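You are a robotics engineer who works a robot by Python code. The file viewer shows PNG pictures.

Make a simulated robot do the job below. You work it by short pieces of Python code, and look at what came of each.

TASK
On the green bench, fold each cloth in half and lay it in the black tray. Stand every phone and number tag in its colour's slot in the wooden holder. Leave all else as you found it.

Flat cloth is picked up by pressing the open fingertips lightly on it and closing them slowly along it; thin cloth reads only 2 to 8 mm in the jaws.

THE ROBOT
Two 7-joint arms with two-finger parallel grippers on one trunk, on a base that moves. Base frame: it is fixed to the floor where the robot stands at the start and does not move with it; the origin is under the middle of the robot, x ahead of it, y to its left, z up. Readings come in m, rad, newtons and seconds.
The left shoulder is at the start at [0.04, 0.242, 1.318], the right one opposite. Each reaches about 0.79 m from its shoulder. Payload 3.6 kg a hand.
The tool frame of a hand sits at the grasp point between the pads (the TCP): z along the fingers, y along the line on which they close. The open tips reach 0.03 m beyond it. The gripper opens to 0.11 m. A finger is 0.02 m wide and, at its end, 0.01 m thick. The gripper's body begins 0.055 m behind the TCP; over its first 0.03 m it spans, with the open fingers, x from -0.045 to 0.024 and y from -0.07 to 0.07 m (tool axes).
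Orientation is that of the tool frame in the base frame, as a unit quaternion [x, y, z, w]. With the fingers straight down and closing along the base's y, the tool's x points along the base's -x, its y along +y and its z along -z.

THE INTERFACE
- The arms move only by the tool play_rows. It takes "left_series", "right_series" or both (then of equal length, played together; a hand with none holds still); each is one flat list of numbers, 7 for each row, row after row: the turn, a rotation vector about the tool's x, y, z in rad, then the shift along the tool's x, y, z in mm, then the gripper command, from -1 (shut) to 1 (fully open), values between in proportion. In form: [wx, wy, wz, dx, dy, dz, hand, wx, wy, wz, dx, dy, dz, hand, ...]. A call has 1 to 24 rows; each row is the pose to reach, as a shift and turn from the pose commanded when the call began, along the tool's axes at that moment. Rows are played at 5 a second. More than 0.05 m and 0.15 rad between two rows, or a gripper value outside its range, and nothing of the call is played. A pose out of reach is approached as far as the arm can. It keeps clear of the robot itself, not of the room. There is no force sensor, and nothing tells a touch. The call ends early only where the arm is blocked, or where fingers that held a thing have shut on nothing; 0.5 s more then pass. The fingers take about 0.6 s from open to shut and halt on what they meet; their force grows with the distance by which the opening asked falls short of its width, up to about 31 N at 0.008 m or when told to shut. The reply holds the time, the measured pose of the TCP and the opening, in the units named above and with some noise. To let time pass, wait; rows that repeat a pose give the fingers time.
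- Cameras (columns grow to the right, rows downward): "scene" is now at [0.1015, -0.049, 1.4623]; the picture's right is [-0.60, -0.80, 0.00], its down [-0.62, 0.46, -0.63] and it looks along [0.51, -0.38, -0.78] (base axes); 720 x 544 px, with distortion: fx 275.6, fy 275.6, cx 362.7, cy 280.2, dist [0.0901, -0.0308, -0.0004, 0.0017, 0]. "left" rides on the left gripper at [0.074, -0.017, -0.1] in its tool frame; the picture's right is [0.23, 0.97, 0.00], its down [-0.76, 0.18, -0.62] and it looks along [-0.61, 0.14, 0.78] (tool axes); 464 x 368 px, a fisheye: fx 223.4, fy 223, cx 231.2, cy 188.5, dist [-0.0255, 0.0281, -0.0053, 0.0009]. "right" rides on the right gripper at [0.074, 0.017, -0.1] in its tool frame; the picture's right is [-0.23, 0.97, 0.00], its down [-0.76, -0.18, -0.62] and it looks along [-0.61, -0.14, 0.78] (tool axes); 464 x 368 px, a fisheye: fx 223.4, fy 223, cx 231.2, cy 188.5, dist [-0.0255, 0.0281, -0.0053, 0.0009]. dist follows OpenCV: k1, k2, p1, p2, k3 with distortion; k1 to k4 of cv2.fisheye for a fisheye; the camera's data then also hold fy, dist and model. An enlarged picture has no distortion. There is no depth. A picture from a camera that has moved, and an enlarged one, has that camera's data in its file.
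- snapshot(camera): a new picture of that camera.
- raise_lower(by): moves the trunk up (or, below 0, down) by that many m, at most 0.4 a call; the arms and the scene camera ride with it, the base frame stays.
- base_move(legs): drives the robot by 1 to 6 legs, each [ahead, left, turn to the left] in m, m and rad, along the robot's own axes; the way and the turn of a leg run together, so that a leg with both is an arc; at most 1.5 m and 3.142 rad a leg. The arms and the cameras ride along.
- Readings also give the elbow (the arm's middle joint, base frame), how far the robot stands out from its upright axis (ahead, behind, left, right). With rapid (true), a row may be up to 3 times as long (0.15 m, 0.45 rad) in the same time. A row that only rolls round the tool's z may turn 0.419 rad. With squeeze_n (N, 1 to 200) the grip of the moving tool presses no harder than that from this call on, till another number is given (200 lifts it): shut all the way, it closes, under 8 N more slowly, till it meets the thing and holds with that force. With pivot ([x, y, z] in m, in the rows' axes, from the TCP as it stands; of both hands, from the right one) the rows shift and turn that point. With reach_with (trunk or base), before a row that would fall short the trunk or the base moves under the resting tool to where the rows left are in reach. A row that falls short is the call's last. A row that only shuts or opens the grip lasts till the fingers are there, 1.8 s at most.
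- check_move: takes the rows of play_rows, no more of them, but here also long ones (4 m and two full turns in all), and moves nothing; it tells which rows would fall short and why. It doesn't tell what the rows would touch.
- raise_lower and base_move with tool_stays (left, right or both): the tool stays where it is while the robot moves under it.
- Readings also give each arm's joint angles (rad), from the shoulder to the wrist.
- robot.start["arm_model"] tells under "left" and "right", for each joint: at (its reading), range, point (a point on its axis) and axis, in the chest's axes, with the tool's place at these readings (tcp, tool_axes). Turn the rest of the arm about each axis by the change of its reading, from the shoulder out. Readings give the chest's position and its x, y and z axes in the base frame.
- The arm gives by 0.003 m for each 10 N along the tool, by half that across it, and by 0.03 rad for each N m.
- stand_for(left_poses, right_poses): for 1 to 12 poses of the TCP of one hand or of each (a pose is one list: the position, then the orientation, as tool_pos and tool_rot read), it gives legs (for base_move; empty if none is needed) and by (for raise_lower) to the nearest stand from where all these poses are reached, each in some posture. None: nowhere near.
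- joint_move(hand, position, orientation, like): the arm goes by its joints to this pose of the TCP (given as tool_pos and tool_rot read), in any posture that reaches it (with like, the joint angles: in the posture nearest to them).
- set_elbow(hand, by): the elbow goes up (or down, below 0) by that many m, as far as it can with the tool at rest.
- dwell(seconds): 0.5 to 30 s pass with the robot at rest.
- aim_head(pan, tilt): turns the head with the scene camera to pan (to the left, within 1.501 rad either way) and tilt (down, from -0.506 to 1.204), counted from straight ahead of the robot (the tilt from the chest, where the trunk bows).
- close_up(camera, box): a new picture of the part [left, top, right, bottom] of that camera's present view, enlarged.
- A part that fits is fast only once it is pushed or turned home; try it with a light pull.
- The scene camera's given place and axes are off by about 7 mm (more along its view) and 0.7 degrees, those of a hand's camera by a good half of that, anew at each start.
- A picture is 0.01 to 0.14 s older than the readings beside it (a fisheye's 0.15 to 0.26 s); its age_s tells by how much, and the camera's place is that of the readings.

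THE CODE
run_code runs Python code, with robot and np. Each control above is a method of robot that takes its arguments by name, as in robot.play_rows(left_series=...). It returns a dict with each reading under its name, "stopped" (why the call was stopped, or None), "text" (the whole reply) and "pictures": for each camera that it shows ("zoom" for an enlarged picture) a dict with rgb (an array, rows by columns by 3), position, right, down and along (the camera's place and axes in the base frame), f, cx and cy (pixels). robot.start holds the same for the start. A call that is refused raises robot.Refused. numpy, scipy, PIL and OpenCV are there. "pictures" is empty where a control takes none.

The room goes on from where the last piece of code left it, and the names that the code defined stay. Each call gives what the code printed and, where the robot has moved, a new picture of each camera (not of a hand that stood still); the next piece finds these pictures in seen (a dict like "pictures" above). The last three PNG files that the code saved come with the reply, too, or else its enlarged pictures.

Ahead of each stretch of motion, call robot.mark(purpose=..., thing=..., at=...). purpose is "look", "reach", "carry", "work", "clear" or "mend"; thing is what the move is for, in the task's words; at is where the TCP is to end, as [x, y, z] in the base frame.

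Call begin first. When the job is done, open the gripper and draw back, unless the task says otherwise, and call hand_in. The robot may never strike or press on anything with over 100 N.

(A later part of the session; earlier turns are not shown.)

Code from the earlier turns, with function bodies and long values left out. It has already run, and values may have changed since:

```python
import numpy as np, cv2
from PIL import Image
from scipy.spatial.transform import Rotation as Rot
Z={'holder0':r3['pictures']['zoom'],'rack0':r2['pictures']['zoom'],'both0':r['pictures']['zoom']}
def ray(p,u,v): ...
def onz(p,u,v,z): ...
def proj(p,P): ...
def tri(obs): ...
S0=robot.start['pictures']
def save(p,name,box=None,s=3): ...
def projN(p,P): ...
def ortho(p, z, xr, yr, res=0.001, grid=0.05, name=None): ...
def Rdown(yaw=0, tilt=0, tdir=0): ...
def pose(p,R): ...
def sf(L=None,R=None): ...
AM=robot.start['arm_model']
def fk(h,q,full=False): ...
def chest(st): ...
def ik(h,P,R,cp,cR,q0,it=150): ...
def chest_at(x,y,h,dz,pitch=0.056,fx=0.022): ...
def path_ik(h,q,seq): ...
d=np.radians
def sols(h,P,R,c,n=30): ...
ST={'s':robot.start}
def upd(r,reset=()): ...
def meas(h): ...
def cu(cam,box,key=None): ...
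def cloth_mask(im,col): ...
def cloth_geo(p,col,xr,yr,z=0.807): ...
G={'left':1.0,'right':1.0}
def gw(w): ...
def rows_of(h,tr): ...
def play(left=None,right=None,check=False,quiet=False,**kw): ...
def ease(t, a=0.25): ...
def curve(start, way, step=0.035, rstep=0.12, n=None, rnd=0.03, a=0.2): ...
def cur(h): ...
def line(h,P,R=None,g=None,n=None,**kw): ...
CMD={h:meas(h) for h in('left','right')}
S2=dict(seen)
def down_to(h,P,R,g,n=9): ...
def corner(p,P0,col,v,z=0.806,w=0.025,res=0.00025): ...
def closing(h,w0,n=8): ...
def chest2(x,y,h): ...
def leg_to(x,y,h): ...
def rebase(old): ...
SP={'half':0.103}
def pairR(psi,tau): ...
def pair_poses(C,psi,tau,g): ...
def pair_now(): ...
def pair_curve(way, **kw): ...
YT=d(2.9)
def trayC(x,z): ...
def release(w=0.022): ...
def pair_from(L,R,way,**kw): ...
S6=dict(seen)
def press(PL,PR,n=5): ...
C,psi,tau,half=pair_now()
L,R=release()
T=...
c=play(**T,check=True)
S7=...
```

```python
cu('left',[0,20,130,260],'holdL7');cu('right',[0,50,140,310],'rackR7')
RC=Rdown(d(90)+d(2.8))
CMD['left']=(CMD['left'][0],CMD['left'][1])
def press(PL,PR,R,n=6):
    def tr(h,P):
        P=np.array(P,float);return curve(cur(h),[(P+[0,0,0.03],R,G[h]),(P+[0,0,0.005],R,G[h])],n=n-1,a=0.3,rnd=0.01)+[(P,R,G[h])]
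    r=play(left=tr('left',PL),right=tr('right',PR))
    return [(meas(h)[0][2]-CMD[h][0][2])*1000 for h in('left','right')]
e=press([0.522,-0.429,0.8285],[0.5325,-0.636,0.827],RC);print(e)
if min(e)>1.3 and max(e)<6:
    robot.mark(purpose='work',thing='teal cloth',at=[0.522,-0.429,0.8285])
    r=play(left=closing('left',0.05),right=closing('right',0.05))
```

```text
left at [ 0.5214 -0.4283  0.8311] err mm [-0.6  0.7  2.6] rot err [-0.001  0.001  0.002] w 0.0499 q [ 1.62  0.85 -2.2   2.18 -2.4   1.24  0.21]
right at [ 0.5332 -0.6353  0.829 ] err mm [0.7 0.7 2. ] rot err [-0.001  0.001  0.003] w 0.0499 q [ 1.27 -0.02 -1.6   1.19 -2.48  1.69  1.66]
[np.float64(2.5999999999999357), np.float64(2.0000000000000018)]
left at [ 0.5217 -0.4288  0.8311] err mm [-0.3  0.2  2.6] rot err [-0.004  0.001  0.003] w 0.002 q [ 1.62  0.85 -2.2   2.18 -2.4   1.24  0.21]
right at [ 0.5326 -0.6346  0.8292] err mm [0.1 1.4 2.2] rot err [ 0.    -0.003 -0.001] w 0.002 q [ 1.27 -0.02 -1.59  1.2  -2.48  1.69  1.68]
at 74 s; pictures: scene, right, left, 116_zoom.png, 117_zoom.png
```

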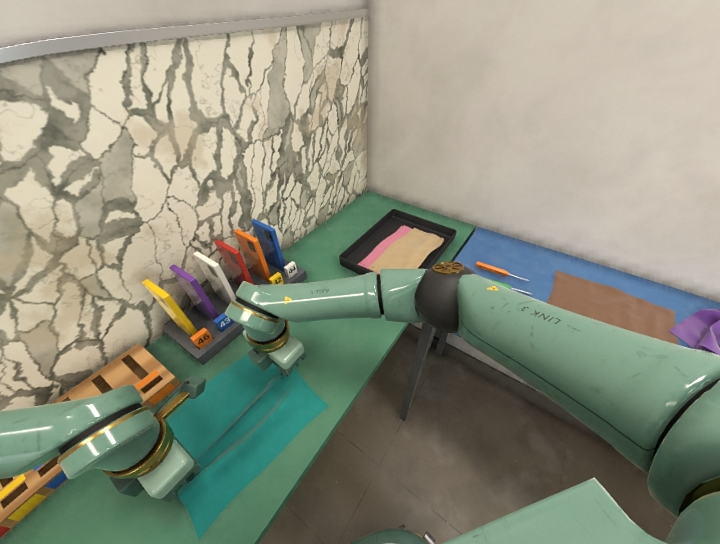

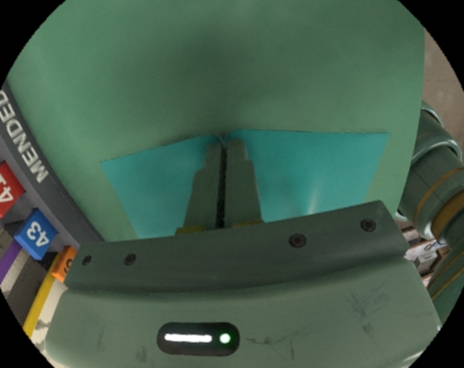

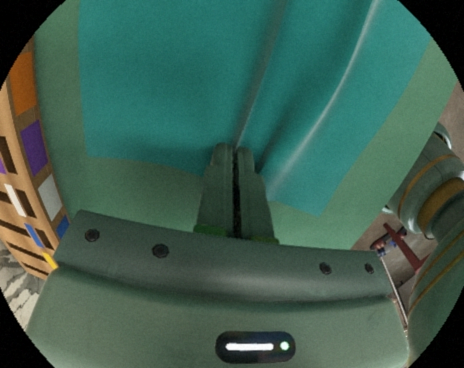

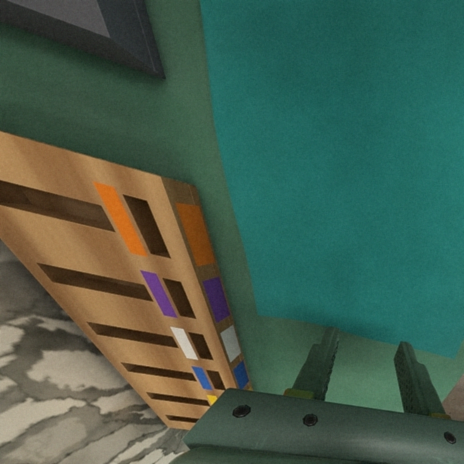

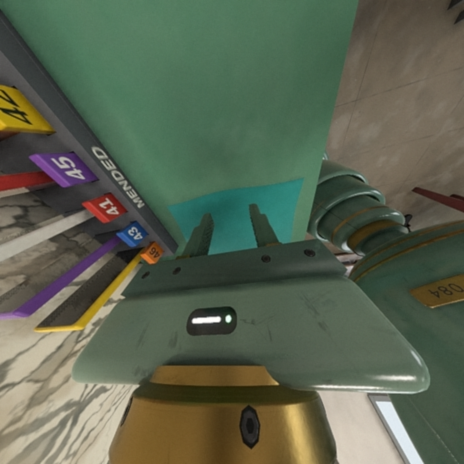

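```python
C,psi,tau,half=pair_now();SP['half']=half
T=pair_curve([([C[0],C[1],0.90],psi,0,-1),([C[0],C[1]-0.01,0.968],psi,0,-1)],step=0.018,rnd=0.01,a=0.2)
robot.mark(purpose='work',thing='teal cloth',at=[float(v) for v in T['left'][-1][0]])
r=play(**T)
cu('scene',[100,230,380,500]);cu('right',[150,40,320,200]);cu('left',[150,0,340,200])
```

```text
left at [ 0.5223 -0.4383  0.998 ] err mm [0.3 0.7 0. ] rot err [-0.001 -0.001  0.   ] w 0.002 q [ 2.05  0.94 -2.04  2.38 -2.02  1.55  0.01]
right at [ 0.5329 -0.645   0.9983] err mm [0.4 1.  0.3] rot err [-0.001 -0.001 -0.003] w 0.002 q [ 1.6   0.06 -1.5   1.42 -2.33  1.98  1.64]
at 77 s; pictures: scene, right, left, 122_zoom.png, 123_zoom.png, 124_zoom.png
```

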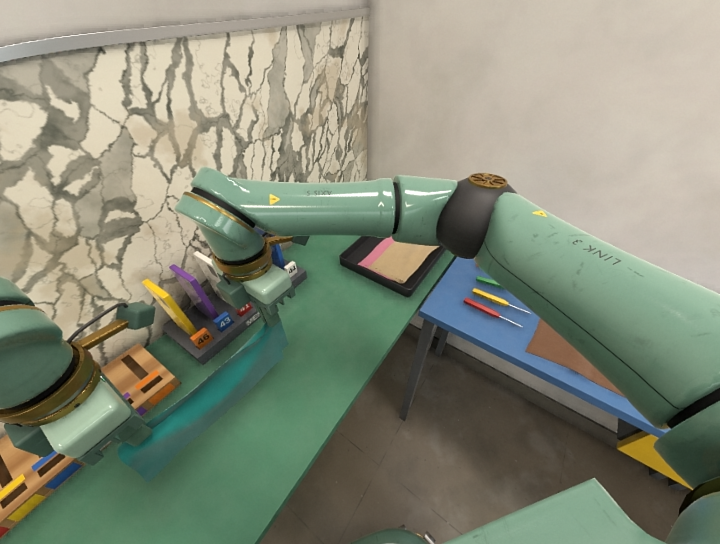

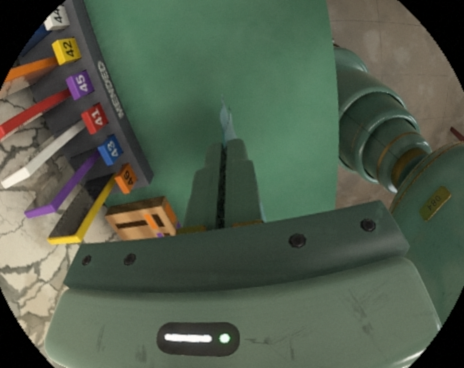

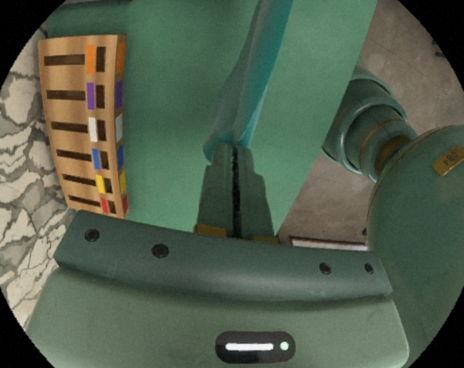

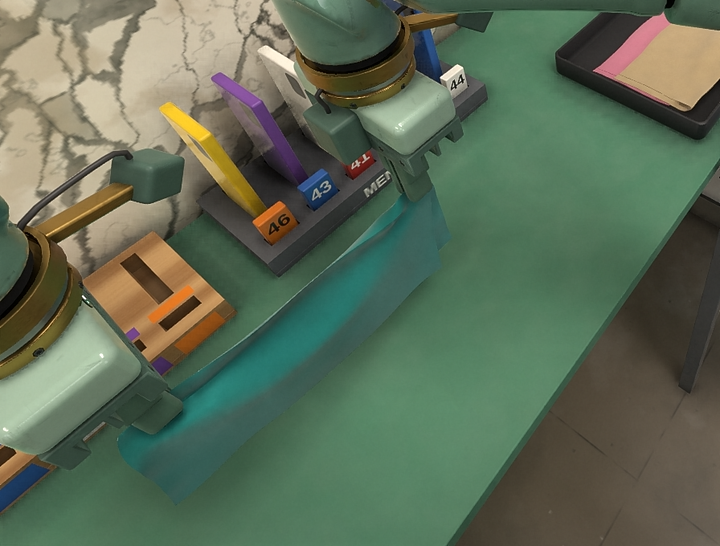

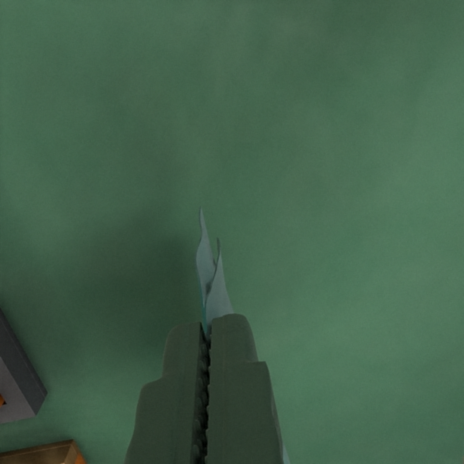

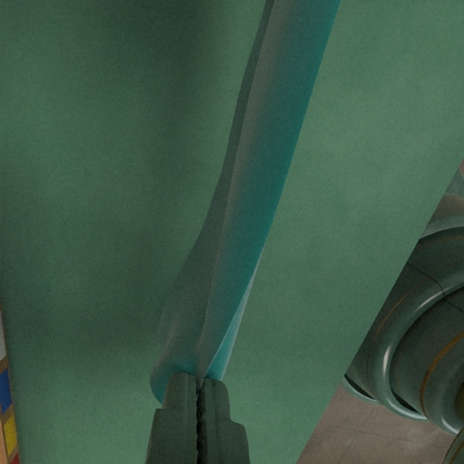

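```python
S8=dict(seen)
cu('left',[25,25,145,225],'holdL8');cu('right',[0,0,160,250],'rackR8')
a=cu('scene',[240,300,310,380]);b=cu('right',[195,85,255,150]);c=cu('scene',[105,410,195,495])
for p,n in((a,'a'),(b,'b'),(c,'c')):
    im=p['rgb'].astype(float);im=(im-im.min((0,1)))/(np.ptp(im,axis=(0,1)))*255
    Image.fromarray(im.astype(np.uint8)).save(n+'.png')
```

```text
at 77 s; pictures: a.png, b.png, c.png
```

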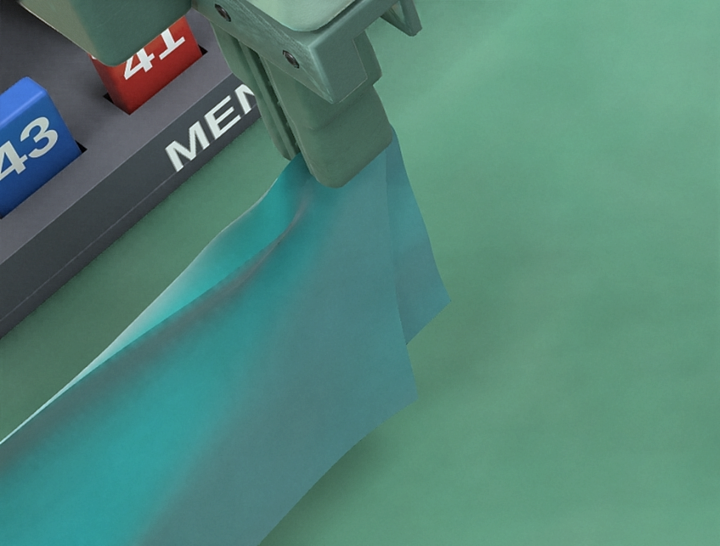

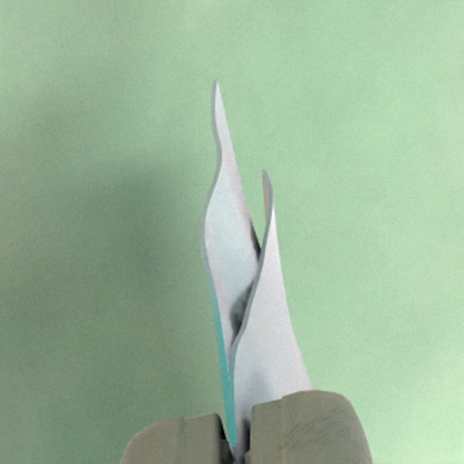

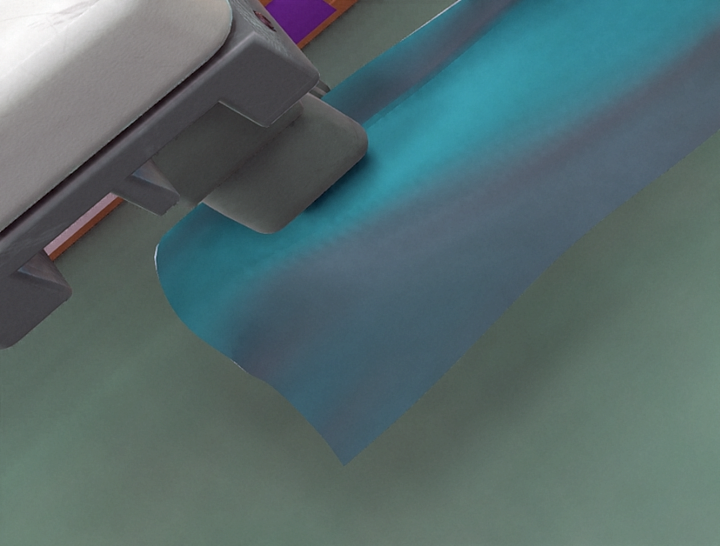

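```python
print('far layer',tri([(a,451,301),(b,217,80)]))
print('near layer',tri([(a,416,400),(b,265,170)]))
def onx(p,u,v,x):
    o,dd=ray(p,u,v);return o+dd*(x-o[0])/dd[0]
for x in(0.51,0.52,0.53):print(x,onx(c,345,465,x),onx(c,155,257,x),onx(a,451,301,x+.01),onx(a,416,400,x+.01))
print(meas('right')[0],meas('left')[0])
```

```text
far layer (array([ 0.5368, -0.6659,  0.8689]), [2.7, 2.7])
near layer (array([ 0.5334, -0.644 ,  0.8457]), [2.6, 2.6])
0.51 [ 0.51   -0.4058  0.884 ] [ 0.51   -0.4245  0.9842] [ 0.52   -0.6608  0.8925] [ 0.52   -0.6411  0.8651]
0.52 [ 0.52   -0.4014  0.8668] [ 0.52   -0.4208  0.9707] [ 0.53   -0.6655  0.8762] [ 0.53   -0.6451  0.8479]
0.53 [ 0.53   -0.397   0.8497] [ 0.53   -0.4171  0.9572] [ 0.54   -0.6701  0.86  ] [ 0.54   -0.649   0.8307]
[ 0.5329 -0.645   0.9983] [ 0.5223 -0.4383  0.998 ]
at 77 s; pictures: none, as the robot has not moved
```

```python
robot.mark(purpose='carry',thing='teal cloth',at=[0.495,-1.03,0.86])
r=upd(robot.base_move(legs=[leg_to(0.152,-0.69,d(-34))]),('left','right'));print(r['robot x, y, heading'],r['chest position'])
print(pair_now())
if not r['stopped']:
    off=np.array([0,-0.005,0])
    T=pair_curve([(trayC(0.595,0.975)+off,YT,d(17),-1),(trayC(0.64,0.965)+off,YT,d(21),-1)],step=0.035,rnd=0.04)
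    c=play(**T,check=True);print(len(T['left']),c)
    S9={k:robot.snapshot(camera=k)['pictures'][k] for k in('right','scene')}
    if c.startswith('every'):
        r=play(**T)
        Z['t9']=cu('scene',[230,170,450,400])
```

```text
[0.1524, -0.6915, -0.593] [0.1908, -0.7136, 1.2094]
(array([ 0.559 , -0.8066,  0.9679]), np.float64(0.053975212483921856), np.float64(0.0013770698679233836), np.float64(0.10380130650673934))
14 every row is in reach
left at [ 0.6235 -1.024   0.9927] err mm [-0.5 -0.2 -0.3] rot err [-0.001 -0.003  0.001] w 0.002 q [ 1.87 -0.13 -2.02  1.06 -2.02  1.6  -0.22]
right at [ 0.6347 -1.2299  0.9925] err mm [ 0.2  0.9 -0.5] rot err [-0.002 -0.004  0.005] w 0.002 q [ 1.55  0.3  -1.32  0.71 -2.14  1.47  0.88]
at 84 s; pictures: scene, right, left, 136_zoom.png
```

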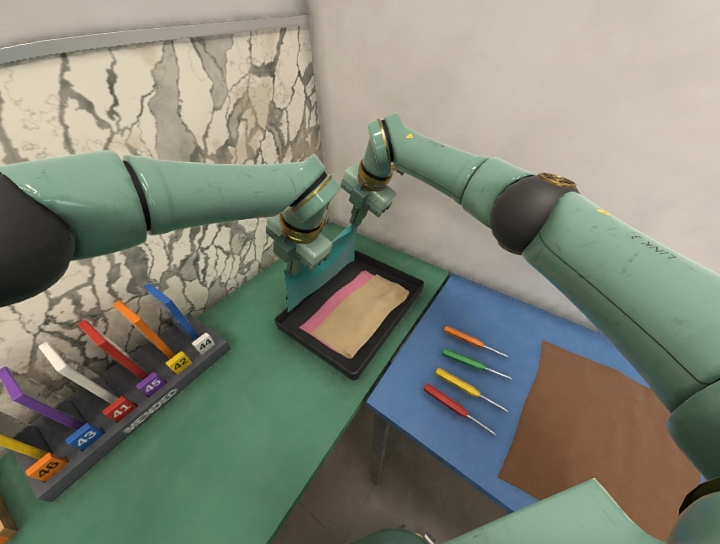

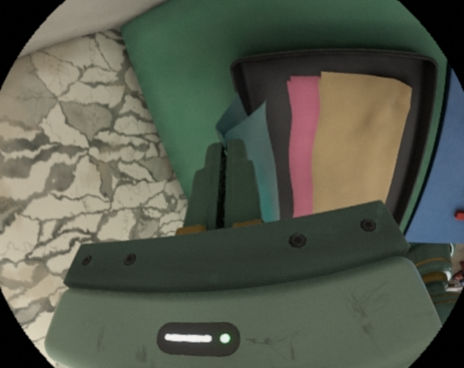

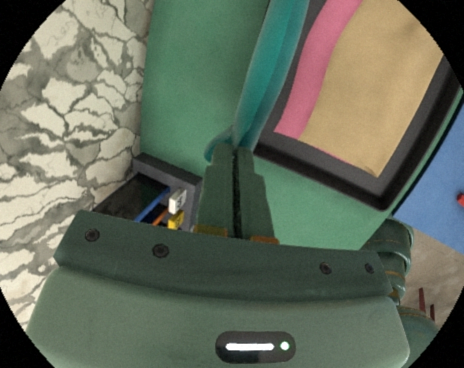

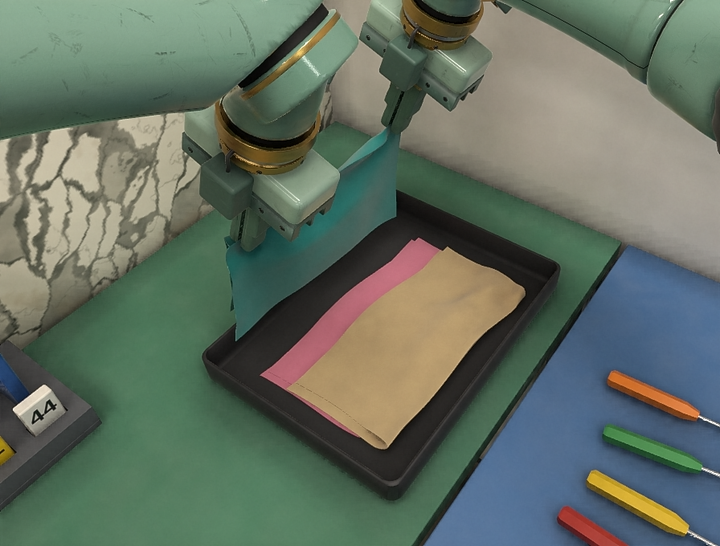

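```python
for p in(seen['right'],Z['t9']):
    cloth_geo(p,'beige',(0.44,0.70),(-1.3,-0.96),0.812);cloth_geo(p,'pink',(0.44,0.70),(-1.3,-0.96),0.807)
T=pair_curve([(trayC(0.618,0.935)+off,YT,d(21),-1),(trayC(0.563,0.885)+off,YT,d(20),-1),(trayC(0.515,0.839)+off,YT,d(20),-1),(trayC(0.497,0.831)+off,YT,d(20),-1)],step=0.016,rnd=0.012)
c=play(**T,check=True);print(len(T['left']),c)
if c.startswith('every'):
    robot.mark(purpose='carry',thing='teal cloth',at=[float(v) for v in T['left'][-1][0]])
    r=play(**T)
    cu('scene',[230,220,450,400]);cu('right',[100,60,320,250]);cu('left',[80,20,320,200])
```

```text
beige centre [ 0.5381 -1.1482] area 0.0247 {'fl': array([ 0.592, -1.022]), 'fr': array([ 0.588, -1.254]), 'nl': array([ 0.474, -1.065]), 'nr': array([ 0.477, -1.246])}
pink centre [ 0.6144 -1.1293] area 0.0086 {'fl': array([ 0.63 , -1.001]), 'fr': array([ 0.626, -1.248]), 'nl': array([ 0.596, -1.013]), 'nr': array([ 0.592, -1.249])}
beige centre [ 0.5299 -1.1267] area 0.0289 {'fl': array([ 0.585, -0.998]), 'fr': array([ 0.583, -1.252]), 'nl': array([ 0.471, -1.008]), 'nr': array([ 0.477, -1.252])}
pink centre [ 0.6084 -1.1238] area 0.0085 {'fl': array([ 0.622, -0.994]), 'fr': array([ 0.622, -1.247]), 'nl': array([ 0.59 , -0.997]), 'nr': array([ 0.59 , -1.247])}
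16 every row is in reach
left at [ 0.4809 -1.0311  0.8593] err mm [-0.6 -0.   0.1] rot err [-0.004  0.002  0.002] w 0.002 q [ 1.58 -0.34 -2.06  1.1  -2.24  1.56  0.16]
right at [ 0.4924 -1.2379  0.8592] err mm [0.4 0.2 0. ] rot err [-0.001  0.002  0.002] w 0.002 q [ 1.2   0.76 -1.31  1.35 -2.22  1.24  1.15]
at 89 s; pictures: scene, right, left, 140_zoom.png, 141_zoom.png, 142_zoom.png
```

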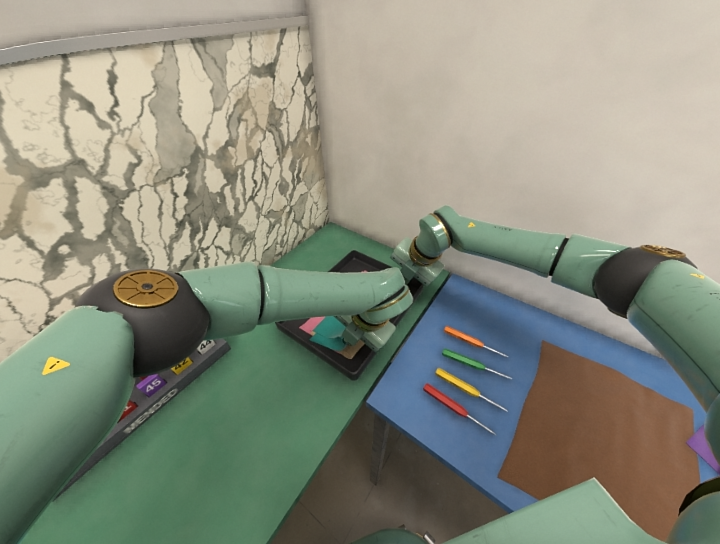

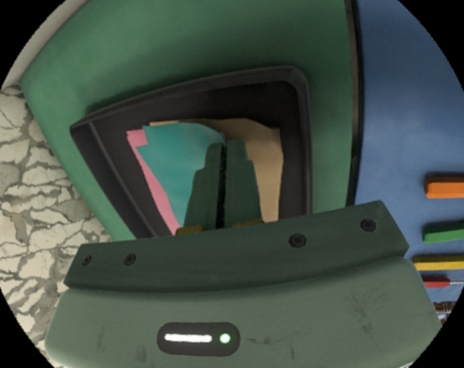

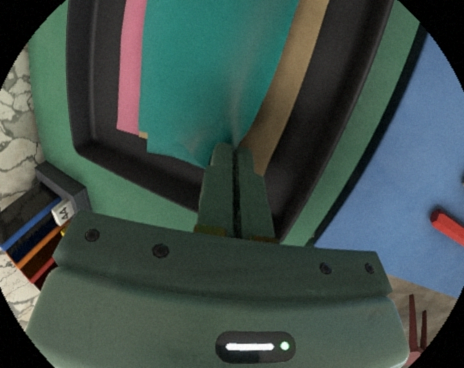

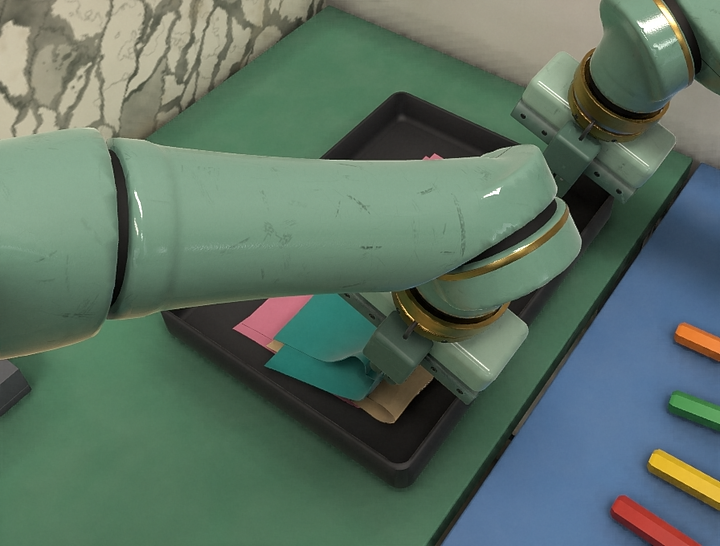

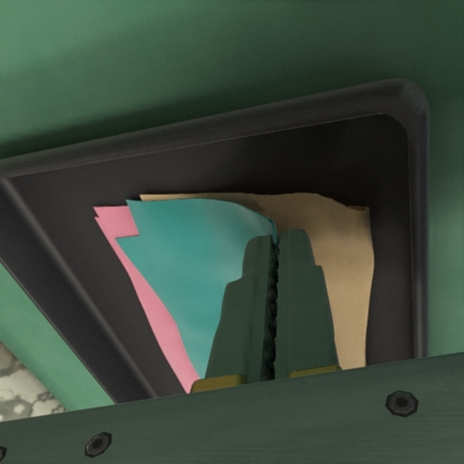

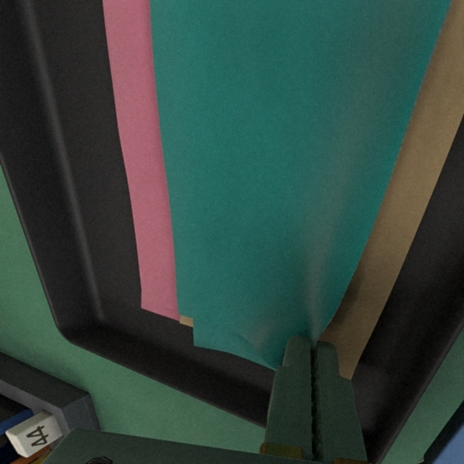

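```python
C,psi,tau,half=pair_now()
L,R=release()
T=pair_from(L,R,[(C+[-0.012,0,0.07],psi,d(14),gw(0.03)),(C+[-0.02,0.06,0.14],psi,d(5),gw(0.035))],step=0.03,rnd=0.03)
c=play(**T,check=True);print(len(T['left']),c)
if c.startswith('every'):
    robot.mark(purpose='clear',thing='teal cloth',at=[float(v) for v in T['left'][-1][0]])
    r=play(**T)
    a=cu('scene',[260,230,450,390]);b=cu('right',[100,20,340,260]);c=cu('left',[100,0,340,160])
    ims=[ortho(p,0.815,(0.42,0.70),(-1.3,-0.94),0.001,0.05) for p in(a,b,c)]
    Image.fromarray(np.hstack(ims)).save('a.png');Image.fromarray(a['rgb']).save('b.png')
```

```text
10 every row is in reach
left at [ 0.4682 -0.9705  1.0012] err mm [-0.9  0.2  0.3] rot err [-0.004  0.001 -0.003] w 0.0359 q [ 1.85  0.   -1.78  1.6  -2.01  1.69  0.13]
right at [ 0.4794 -1.1775  1.0015] err mm [-0.2  0.2  0.6] rot err [-0.002 -0.     0.002] w 0.0359 q [ 1.58  0.73 -1.46  1.57 -2.26  1.84  1.18]
at 93 s; pictures: scene, right, left, a.png, b.png
```

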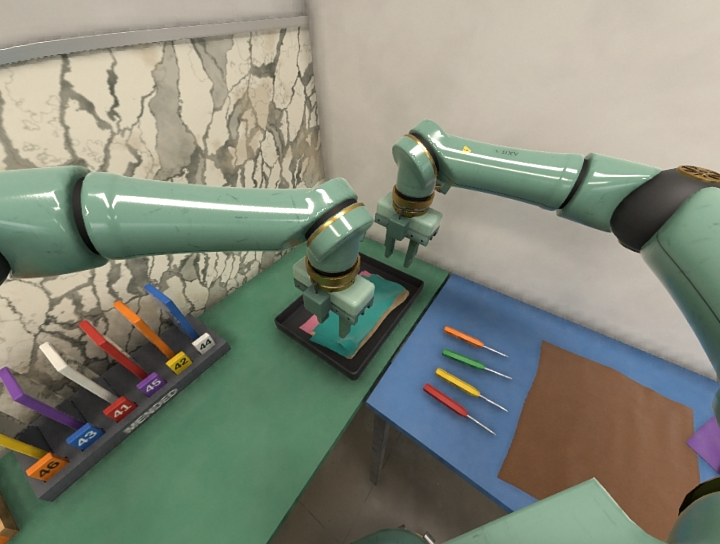

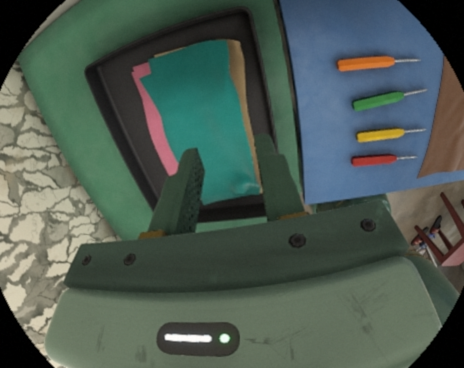

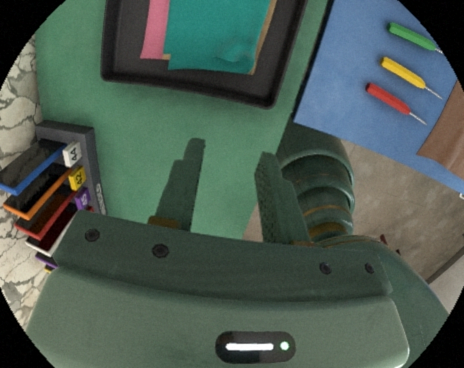

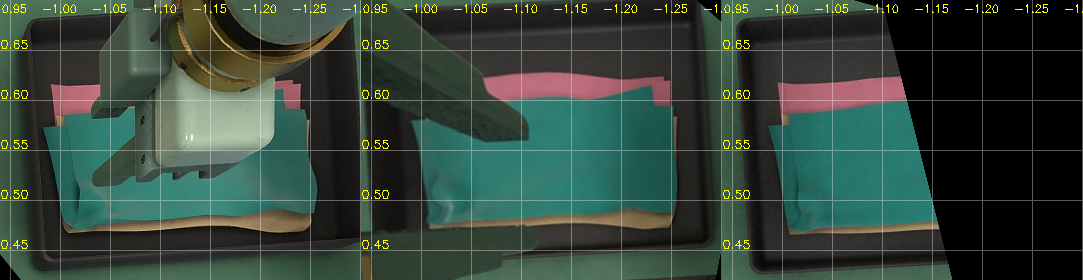

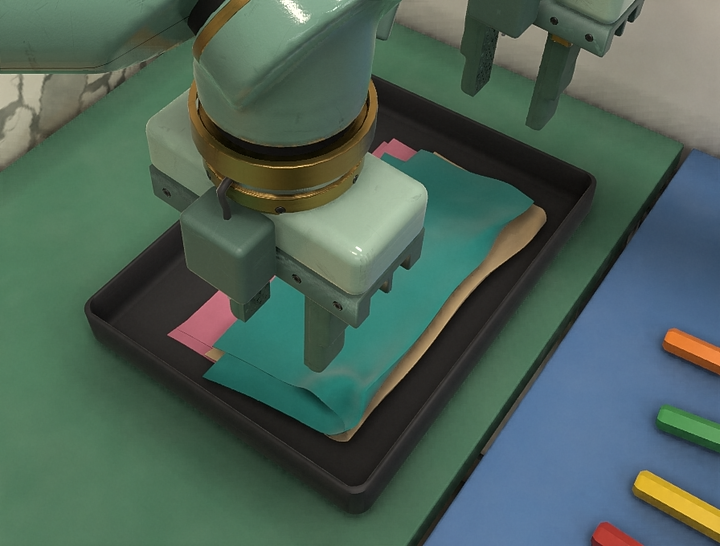

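```python
h2,h0_=Z['hold2'],Z['holder0']
# phone slot far-left and far-right corners, and holder corners
print(tri([(h2,528,104),(h0_,446,82)]),tri([(h2,440,127),(h0_,380,116)]),tri([(h2,672,253),(h0_,623,157)]),tri([(h2,45,422),(h0_,152,428)]),tri([(h2,584,77),(h0_,486,51)]))
ims=[ortho(Z[k],0.829,(0.64,0.83),(-0.52,-0.15),0.0004,0.02) for k in('hold2','holdL8','holdL1')]
Image.fromarray(np.vstack(ims)).save('a.png')
Image.fromarray(Z['rackR8']['rgb']).resize((928,928),Image.BICUBIC).save('b.png')
Image.fromarray(Z['rackR1']['rgb']).resize((928,928),Image.BICUBIC).save('c.png')
```

```text
(array([ 0.8053, -0.4493,  0.823 ]), [0.1, 0.1]) (array([ 0.7962, -0.3959,  0.8281]), [0.1, 0.1]) (array([ 0.6833, -0.4961,  0.8226]), [0.6, 0.6]) (array([ 0.6623, -0.1735,  0.8216]), [0.7, 0.7]) (array([ 0.8157, -0.486 ,  0.8243]), [0.9, 0.9])
at 93 s; pictures: a.png, b.png, c.png
```

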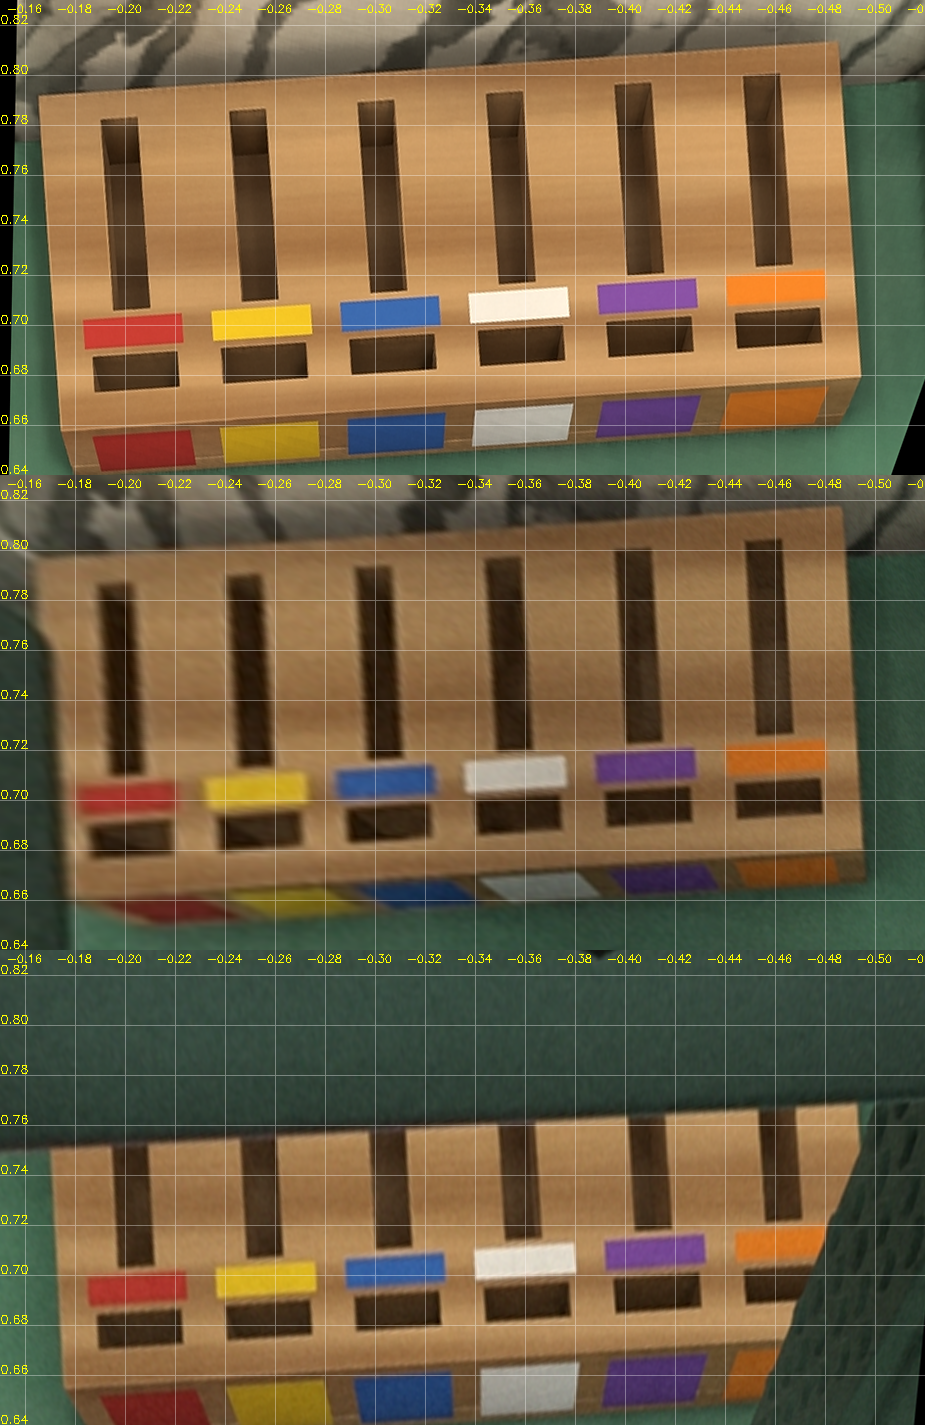

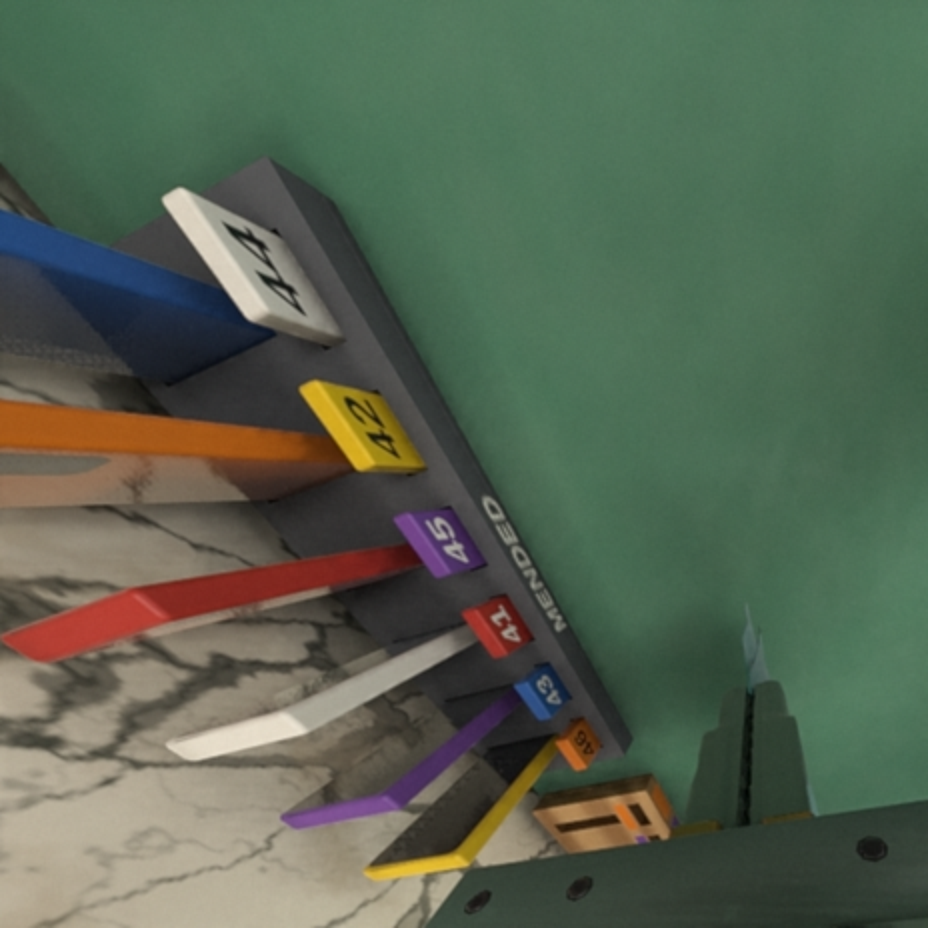

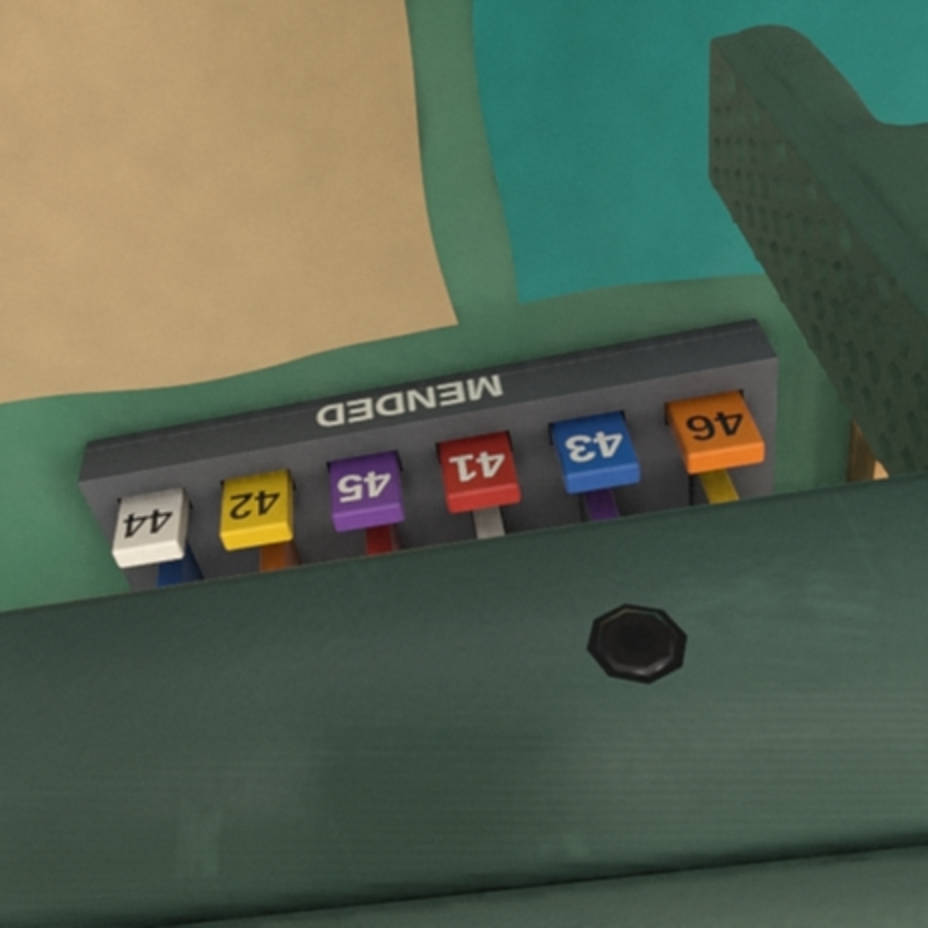

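```python
k2,k0=Z['rack2'],Z['rack0']
print('yellow top',tri([(k2,128,147),(k0,171,198)]),tri([(k2,191,231),(k0,247,243)]))
print('blue top',tri([(k2,540,58),(k0,448,71)]),tri([(k2,617,132),(k0,524,108)]))
print('rack corners',tri([(k2,148,481),(k0,260,479)]),tri([(k2,644,347),(k0,576,292)]),tri([(k2,56,314),(k0,131,378)]))
print('tag46 top',tri([(k2,162,404),(k0,259,407)]),tri([(k2,221,391),(k0,295,391)]))
print('tag44 top',tri([(k2,570,299),(k0,524,263)]),tri([(k2,622,287),(k0,554,250)]))
def Rtop(yaw,tau): return Rdown(np.pi+yaw,tau,yaw)
for bx,by in((0.14,-0.29),(0.16,-0.30)):
    cP=chest_at(bx,by,d(3.5),-0.109,0.13,0.047);print(bx,by)
    seq=[(nm,P,Rtop(d(4),d(45)),cP) for nm,P in(('home',[0.6,-0.55,1.0]),('blue',[0.78,-0.83,0.935]),('blue up',[0.78,-0.83,1.0]),('out',[0.68,-0.83,1.0]),('mid',[0.66,-0.5,1.0]),('red out',[0.65,-0.2,0.98]),('red in',[0.74,-0.2,0.935]),('red tag',[0.67,-0.205,0.858]),('mid tag',[0.68,-0.5,0.9]),('tag44',[0.71,-0.84,0.858]))]
    path_ik('right',r['right_joint angles'],seq)
```

```text
yellow top (array([ 0.8085, -0.5604,  0.9579]), [0.6, 0.6]) (array([ 0.7407, -0.57  ,  0.9551]), [0.5, 0.5])
blue top (array([ 0.8324, -0.8249,  0.9533]), [0.1, 0.1]) (array([ 0.759 , -0.8284,  0.9546]), [0.7, 0.7])
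rack corners (array([ 0.6904, -0.5451,  0.8152]), [1.5, 1.5]) (array([ 0.7099, -0.8665,  0.8207]), [0.1, 0.1]) (array([ 0.8181, -0.531 ,  0.8266]), [0.4, 0.4])
tag46 top (array([ 0.7046, -0.5531,  0.8621]), [1.6, 1.6]) (array([ 0.7154, -0.5934,  0.85  ]), [1.3, 1.3])
tag44 top (array([ 0.7226, -0.8122,  0.8605]), [2.0, 2.0]) (array([ 0.7344, -0.8585,  0.8478]), [1.9, 1.9])
0.14 -0.29
    home [ 1.41  1.33 -1.56  2.46 -2.84  1.4   0.94] err 0.047 elbow [ 0.34 -0.82  1.18]
    blue [ 1.17  1.17 -1.25  1.08 -1.66  0.64 -0.4 ] err 0.000 elbow [ 0.37 -0.8   1.14]
    blue up [ 1.29  1.23 -1.23  1.17 -1.78  0.81 -0.35] err 0.000 elbow [ 0.36 -0.8   1.16]
    out [ 0.72  1.59 -0.84  1.62 -1.76  0.63 -0.11] err 0.000 elbow [ 0.27 -0.84  1.2 ]
    mid [ 1.8   1.02 -1.95  2.24 -2.84  1.34  1.14] err 0.023 elbow [ 0.42 -0.77  1.21]
    red out [ 1.92 -0.08 -2.09  1.68 -2.65  1.47  1.6 ] err 0.000 elbow [ 0.52 -0.46  1.26]
    red in [ 1.71 -0.08 -2.07  1.27 -2.64  1.25  1.4 ] err 0.000 elbow [ 0.53 -0.46  1.2 ]
    red tag [ 1.61 -0.12 -2.21  1.42 -2.84  1.34  1.67] err 0.000 elbow [ 0.52 -0.45  1.16]
    mid tag [ 1.86  0.78 -2.38  2.04 -2.84  1.1   1.64] err 0.081 elbow [ 0.47 -0.72  1.22]
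    tag44 [ 1.78  1.18 -2.55  1.22 -2.47 -0.15  1.3 ] err 0.005 elbow [ 0.37 -0.8   1.19]
0.16 -0.3
    home [ 1.61  1.31 -1.8   2.49 -2.84  1.45  1.04] err 0.063 elbow [ 0.36 -0.82  1.19]
    blue [ 1.12  1.25 -1.23  1.23 -1.76  0.61 -0.24] err 0.000 elbow [ 0.37 -0.82  1.15]
    blue up [ 1.21  1.31 -1.17  1.32 -1.86  0.8  -0.24] err 0.000 elbow [ 0.36 -0.82  1.17]
    out [ 0.56  1.68 -0.77  1.72 -1.76  0.52  0.02] err 0.000 elbow [ 0.27 -0.85  1.23]
    mid [ 1.95  0.97 -2.14  2.32 -2.84  1.35  1.29] err 0.032 elbow [ 0.45 -0.77  1.24]
    red out [ 1.94 -0.12 -2.09  1.71 -2.64  1.5   1.64] err 0.000 elbow [ 0.54 -0.46  1.26]
    red in [ 1.73 -0.11 -2.08  1.32 -2.66  1.29  1.45] err 0.000 elbow [ 0.54 -0.46  1.2 ]
    red tag [ 1.63 -0.16 -2.23  1.46 -2.84  1.38  1.71] err 0.000 elbow [ 0.54 -0.45  1.17]
    mid tag [ 1.98  0.64 -2.55  2.12 -2.84  1.13  1.87] err 0.091 elbow [ 0.51 -0.69  1.25]
    tag44 [ 1.83  1.25 -2.55  1.35 -2.21 -0.07  0.93] err 0.009 elbow [ 0.37 -0.82  1.2 ]
at 93 s; pictures: none, as the robot has not moved
```

```python
def trunk_model(zc):
    fx=np.interp(zc,[1.12,1.209,1.318],[0.078,0.047,0.022]);pt=np.interp(zc,[1.12,1.209,1.318],[0.2155,0.13,0.056]);return zc-1.318,pt,fx
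def keyposes():
    return (('blue',[0.785,-0.83,0.935]),('blue out',[0.69,-0.83,1.0]),('yel out',[0.67,-0.57,1.0]),('mid',[0.66,-0.45,1.0]),('red out',[0.65,-0.2,0.98]),('red in',[0.735,-0.2,0.935]),('red tag',[0.67,-0.205,0.858]),('or tag',[0.69,-0.46,0.858]),('mid tag',[0.67,-0.5,0.91]),('tag46',[0.70,-0.575,0.858]),('tag44',[0.715,-0.84,0.858]))
rg=np.array(AM['right']['range'])
import itertools
for tau,zc,bx in itertools.product((20,30),(1.12,1.209),(0.06,0.11,0.16)):
    cP=chest_at(bx,-0.29,d(3.5),*trunk_model(zc));q=np.array([1.6,0.6,-1.7,1.5,-2.1,1.3,0.8]);out=[]
    for nm,P in keyposes():
        q,e,el=ik('right',P,Rtop(d(4),d(tau)),*cP,q,60);out.append((e,q[4],q[5],q[3],q[1]))
    o=np.array(out);print(tau,zc,bx,'maxerr %.3f'%o[:,0].max(),'min j5 %.2f'%o[:,1].min(),'min j6 %.2f'%o[:,2].min(),'j4 %.2f-%.2f'%(o[:,3].min(),o[:,3].max()),'j2 %.2f-%.2f'%(o[:,4].min(),o[:,4].max()))
```

```text
20 1.12 0.06 maxerr 1.278 min j5 -2.84 min j6 1.45 j4 0.05-0.09 j2 -0.38-0.61
20 1.12 0.11 maxerr 0.000 min j5 -2.33 min j6 1.25 j4 0.66-1.95 j2 -0.09-1.33
20 1.12 0.16 maxerr 0.000 min j5 -2.43 min j6 1.22 j4 1.08-2.16 j2 -0.03-1.50
20 1.209 0.06 maxerr 0.759 min j5 -2.84 min j6 -1.22 j4 0.05-1.79 j2 -0.38-1.01
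20 1.209 0.11 maxerr 1.273 min j5 -2.84 min j6 1.30 j4 0.05-0.05 j2 -0.38-0.61
20 1.209 0.16 maxerr 0.000 min j5 -2.50 min j6 0.99 j4 0.78-2.05 j2 -0.10-1.41
30 1.12 0.06 maxerr 0.002 min j5 -2.46 min j6 1.03 j4 0.19-1.88 j2 -0.13-1.26
30 1.12 0.11 maxerr 0.000 min j5 -2.58 min j6 0.99 j4 0.93-2.08 j2 -0.05-1.44
30 1.12 0.16 maxerr 0.000 min j5 -2.70 min j6 0.93 j4 1.24-2.28 j2 -0.02-1.61
30 1.209 0.06 maxerr 0.034 min j5 -2.50 min j6 0.93 j4 0.19-1.74 j2 -0.38-1.15
30 1.209 0.11 maxerr 0.000 min j5 -2.65 min j6 0.81 j4 0.47-1.96 j2 -0.14-1.34
30 1.209 0.16 maxerr 0.000 min j5 -2.80 min j6 0.73 j4 0.99-2.16 j2 -0.07-1.50
at 93 s; pictures: none, as the robot has not moved
```

```python
cam0=np.array([0.074,0.017,-0.1]);cr=np.array([-0.23,0.97,0]);cd=np.array([-0.76,-0.18,-0.62]);ca=np.array([-0.61,-0.14,0.78])
def draw_box(im,p,pts,col=(255,0,0)):
    uv=[proj(p,q) for q in pts]
    for i in range(8):
        for b in(1,2,4):
            if not i&b: cv2.line(im,tuple(int(round(v)) for v in uv[i]),tuple(int(round(v)) for v in uv[i|b]),col,1,cv2.LINE_AA)
def box(c,ax,lo,hi): return [c+sum(ax[k]*(hi[k] if i>>k&1 else lo[k]) for k in range(3)) for i in range(8)]
HB=box(cam0,(cr,cd,ca),(-0.016,-0.016,-0.026),(0.016,0.016,-0.002))
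print(np.array(HB).max(0),np.array(HB).min(0))
p=Z['tray1'];im=p['rgb'].copy();P=np.array(robot.start['right_tool_pos']);R=Rot.from_quat(robot.start['right_tool_rot'])
draw_box(im,p,[P+R.apply(q) for q in HB]);Image.fromarray(im).save('a.png')
p=cu('scene',[370,170,470,280]);im=p['rgb'].copy();P,R=meas('right')
draw_box(im,p,[P+R.apply(q) for q in HB]);Image.fromarray(im).save('b.png')
ims=[ortho(q,0.80,(0.75,0.92),(-1.4,-0.1),0.0012,0.05) for q in(S2['scene'],S0['scene'],S6['scene'],S7['right'],seen['right'])]
Image.fromarray(np.vstack(ims)).save('c.png')
```

```text
[ 0.1057  0.039  -0.0916] [ 0.0594 -0.0011 -0.1302]
at 93 s; pictures: a.png, b.png, c.png
```

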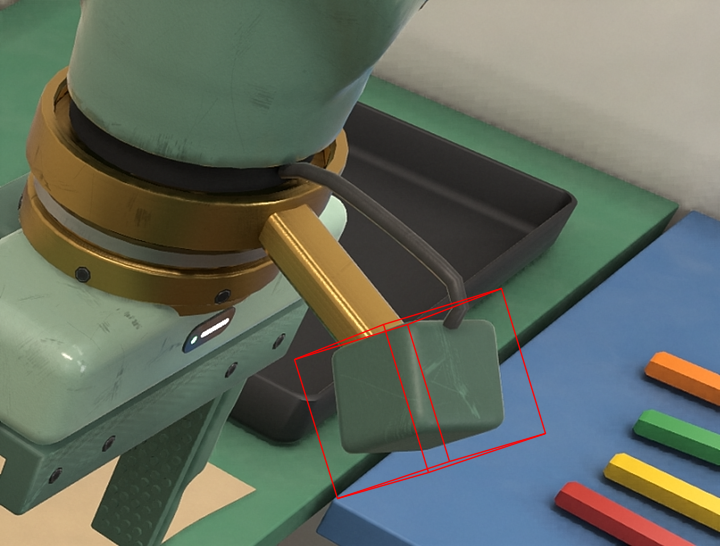

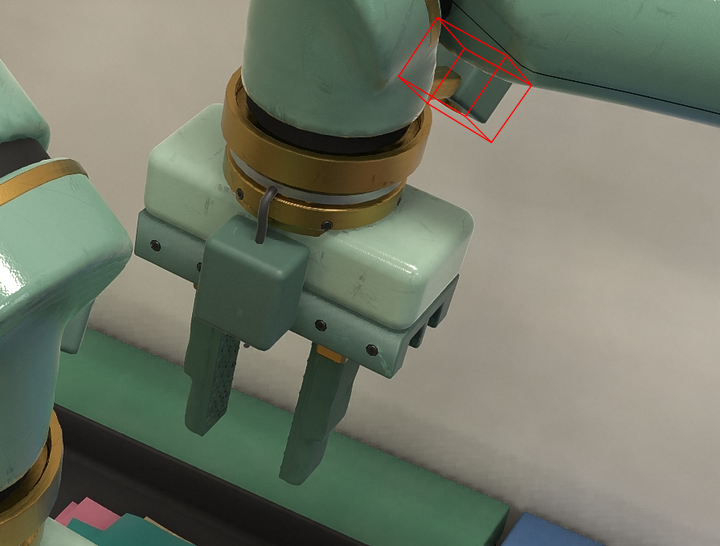

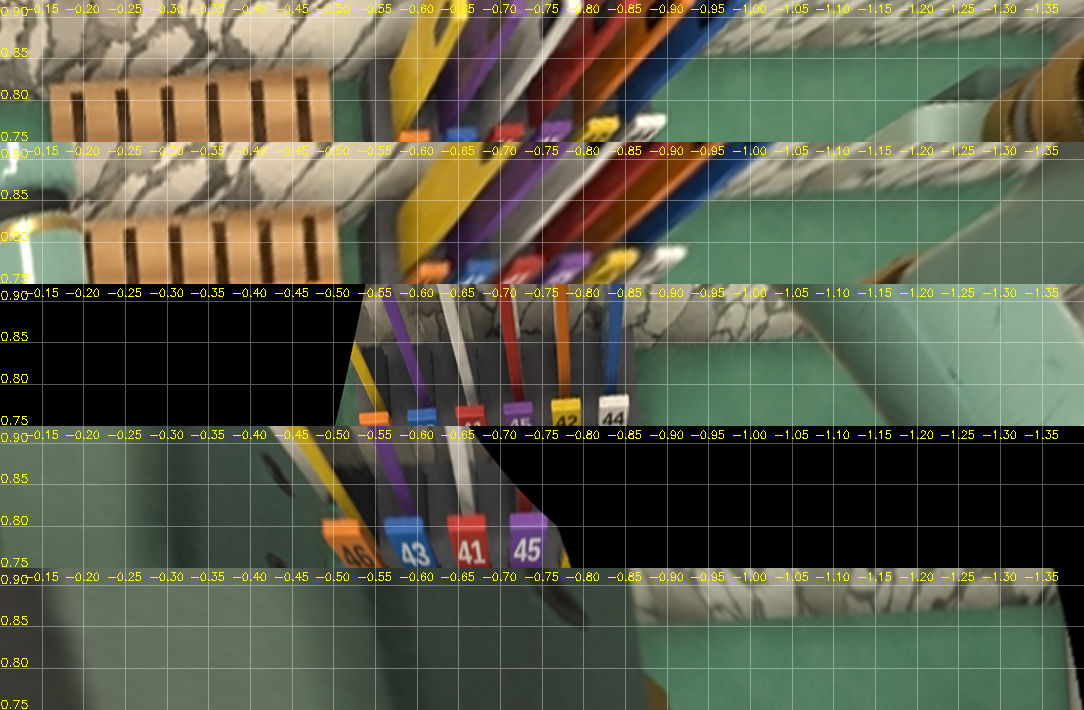

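```python
PS=(0.135,-0.29,d(3.5));TAU=d(30);YH=d(4.0)
def to_now(P,R,stand):
    x0,y0,h0=ST['s']['robot x, y, heading'];Rz=Rot.from_euler('z',h0-stand[2])
    return np.array([x0,y0,0])+Rz.apply(np.array(P)-[stand[0],stand[1],0]),Rz*R
PL,RL=to_now([0.47,-0.01,1.03],Rdown(d(-20),d(20),d(-20)),PS);PR,RR=to_now([0.665,-0.56,1.02],Rtop(YH,TAU),PS)
tl=line('left',PL,RL,gw(0.05),step=0.04,rstep=0.14,a=0.15);tr=line('right',PR,RR,gw(0.03),n=len(tl))
print(len(tl),PL,PR);c=play(left=tl,right=tr,check=True);print(c)
path_ik('left',r['left_joint angles'],[(str(i),tl[i][0],tl[i][1],chest(r)) for i in(5,10,15,-1)])
if c.startswith('every'):
    robot.mark(purpose='reach',thing='yellow phone',at=[0.755,-0.567,0.937])
    r=play(left=tl,right=tr)
    if not r['stopped']:
        Z['trayfinal']=cu('scene',[260,230,450,390])
        r=upd(robot.base_move(legs=[leg_to(*PS)]),('left','right'));print(r['text'])
```

```text
22 [ 0.5886 -0.6727  1.03  ] [ 0.4093 -1.228   1.02  ]
left hand would fall short: row 18, 19, 20, 21, 22 (row 18: joint 4 at its end (1 is at the shoulder); short by 0.018 m and 0.14 rad; the last pose is in reach with the trunk moved by 0.05 m; with reach_with the robot looks for a place from which the rows are in reach)
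    5 [ 2.01  0.18 -1.92  1.91 -1.98  1.55 -0.29] err 0.000 elbow [ 0.61 -0.67  1.29]
    10 [ 2.04  0.48 -1.95  2.25 -2.19  1.57 -0.92] err 0.000 elbow [ 0.64 -0.58  1.29]
    15 [ 1.95  0.92 -1.86  2.49 -2.37  1.62 -1.81] err 0.000 elbow [ 0.64 -0.45  1.25]
    -1 [ 1.67  1.35 -1.54  2.49 -2.29  1.59 -2.8 ] err 0.024 elbow [ 0.59 -0.33  1.21]
at 93 s; pictures: scene
```

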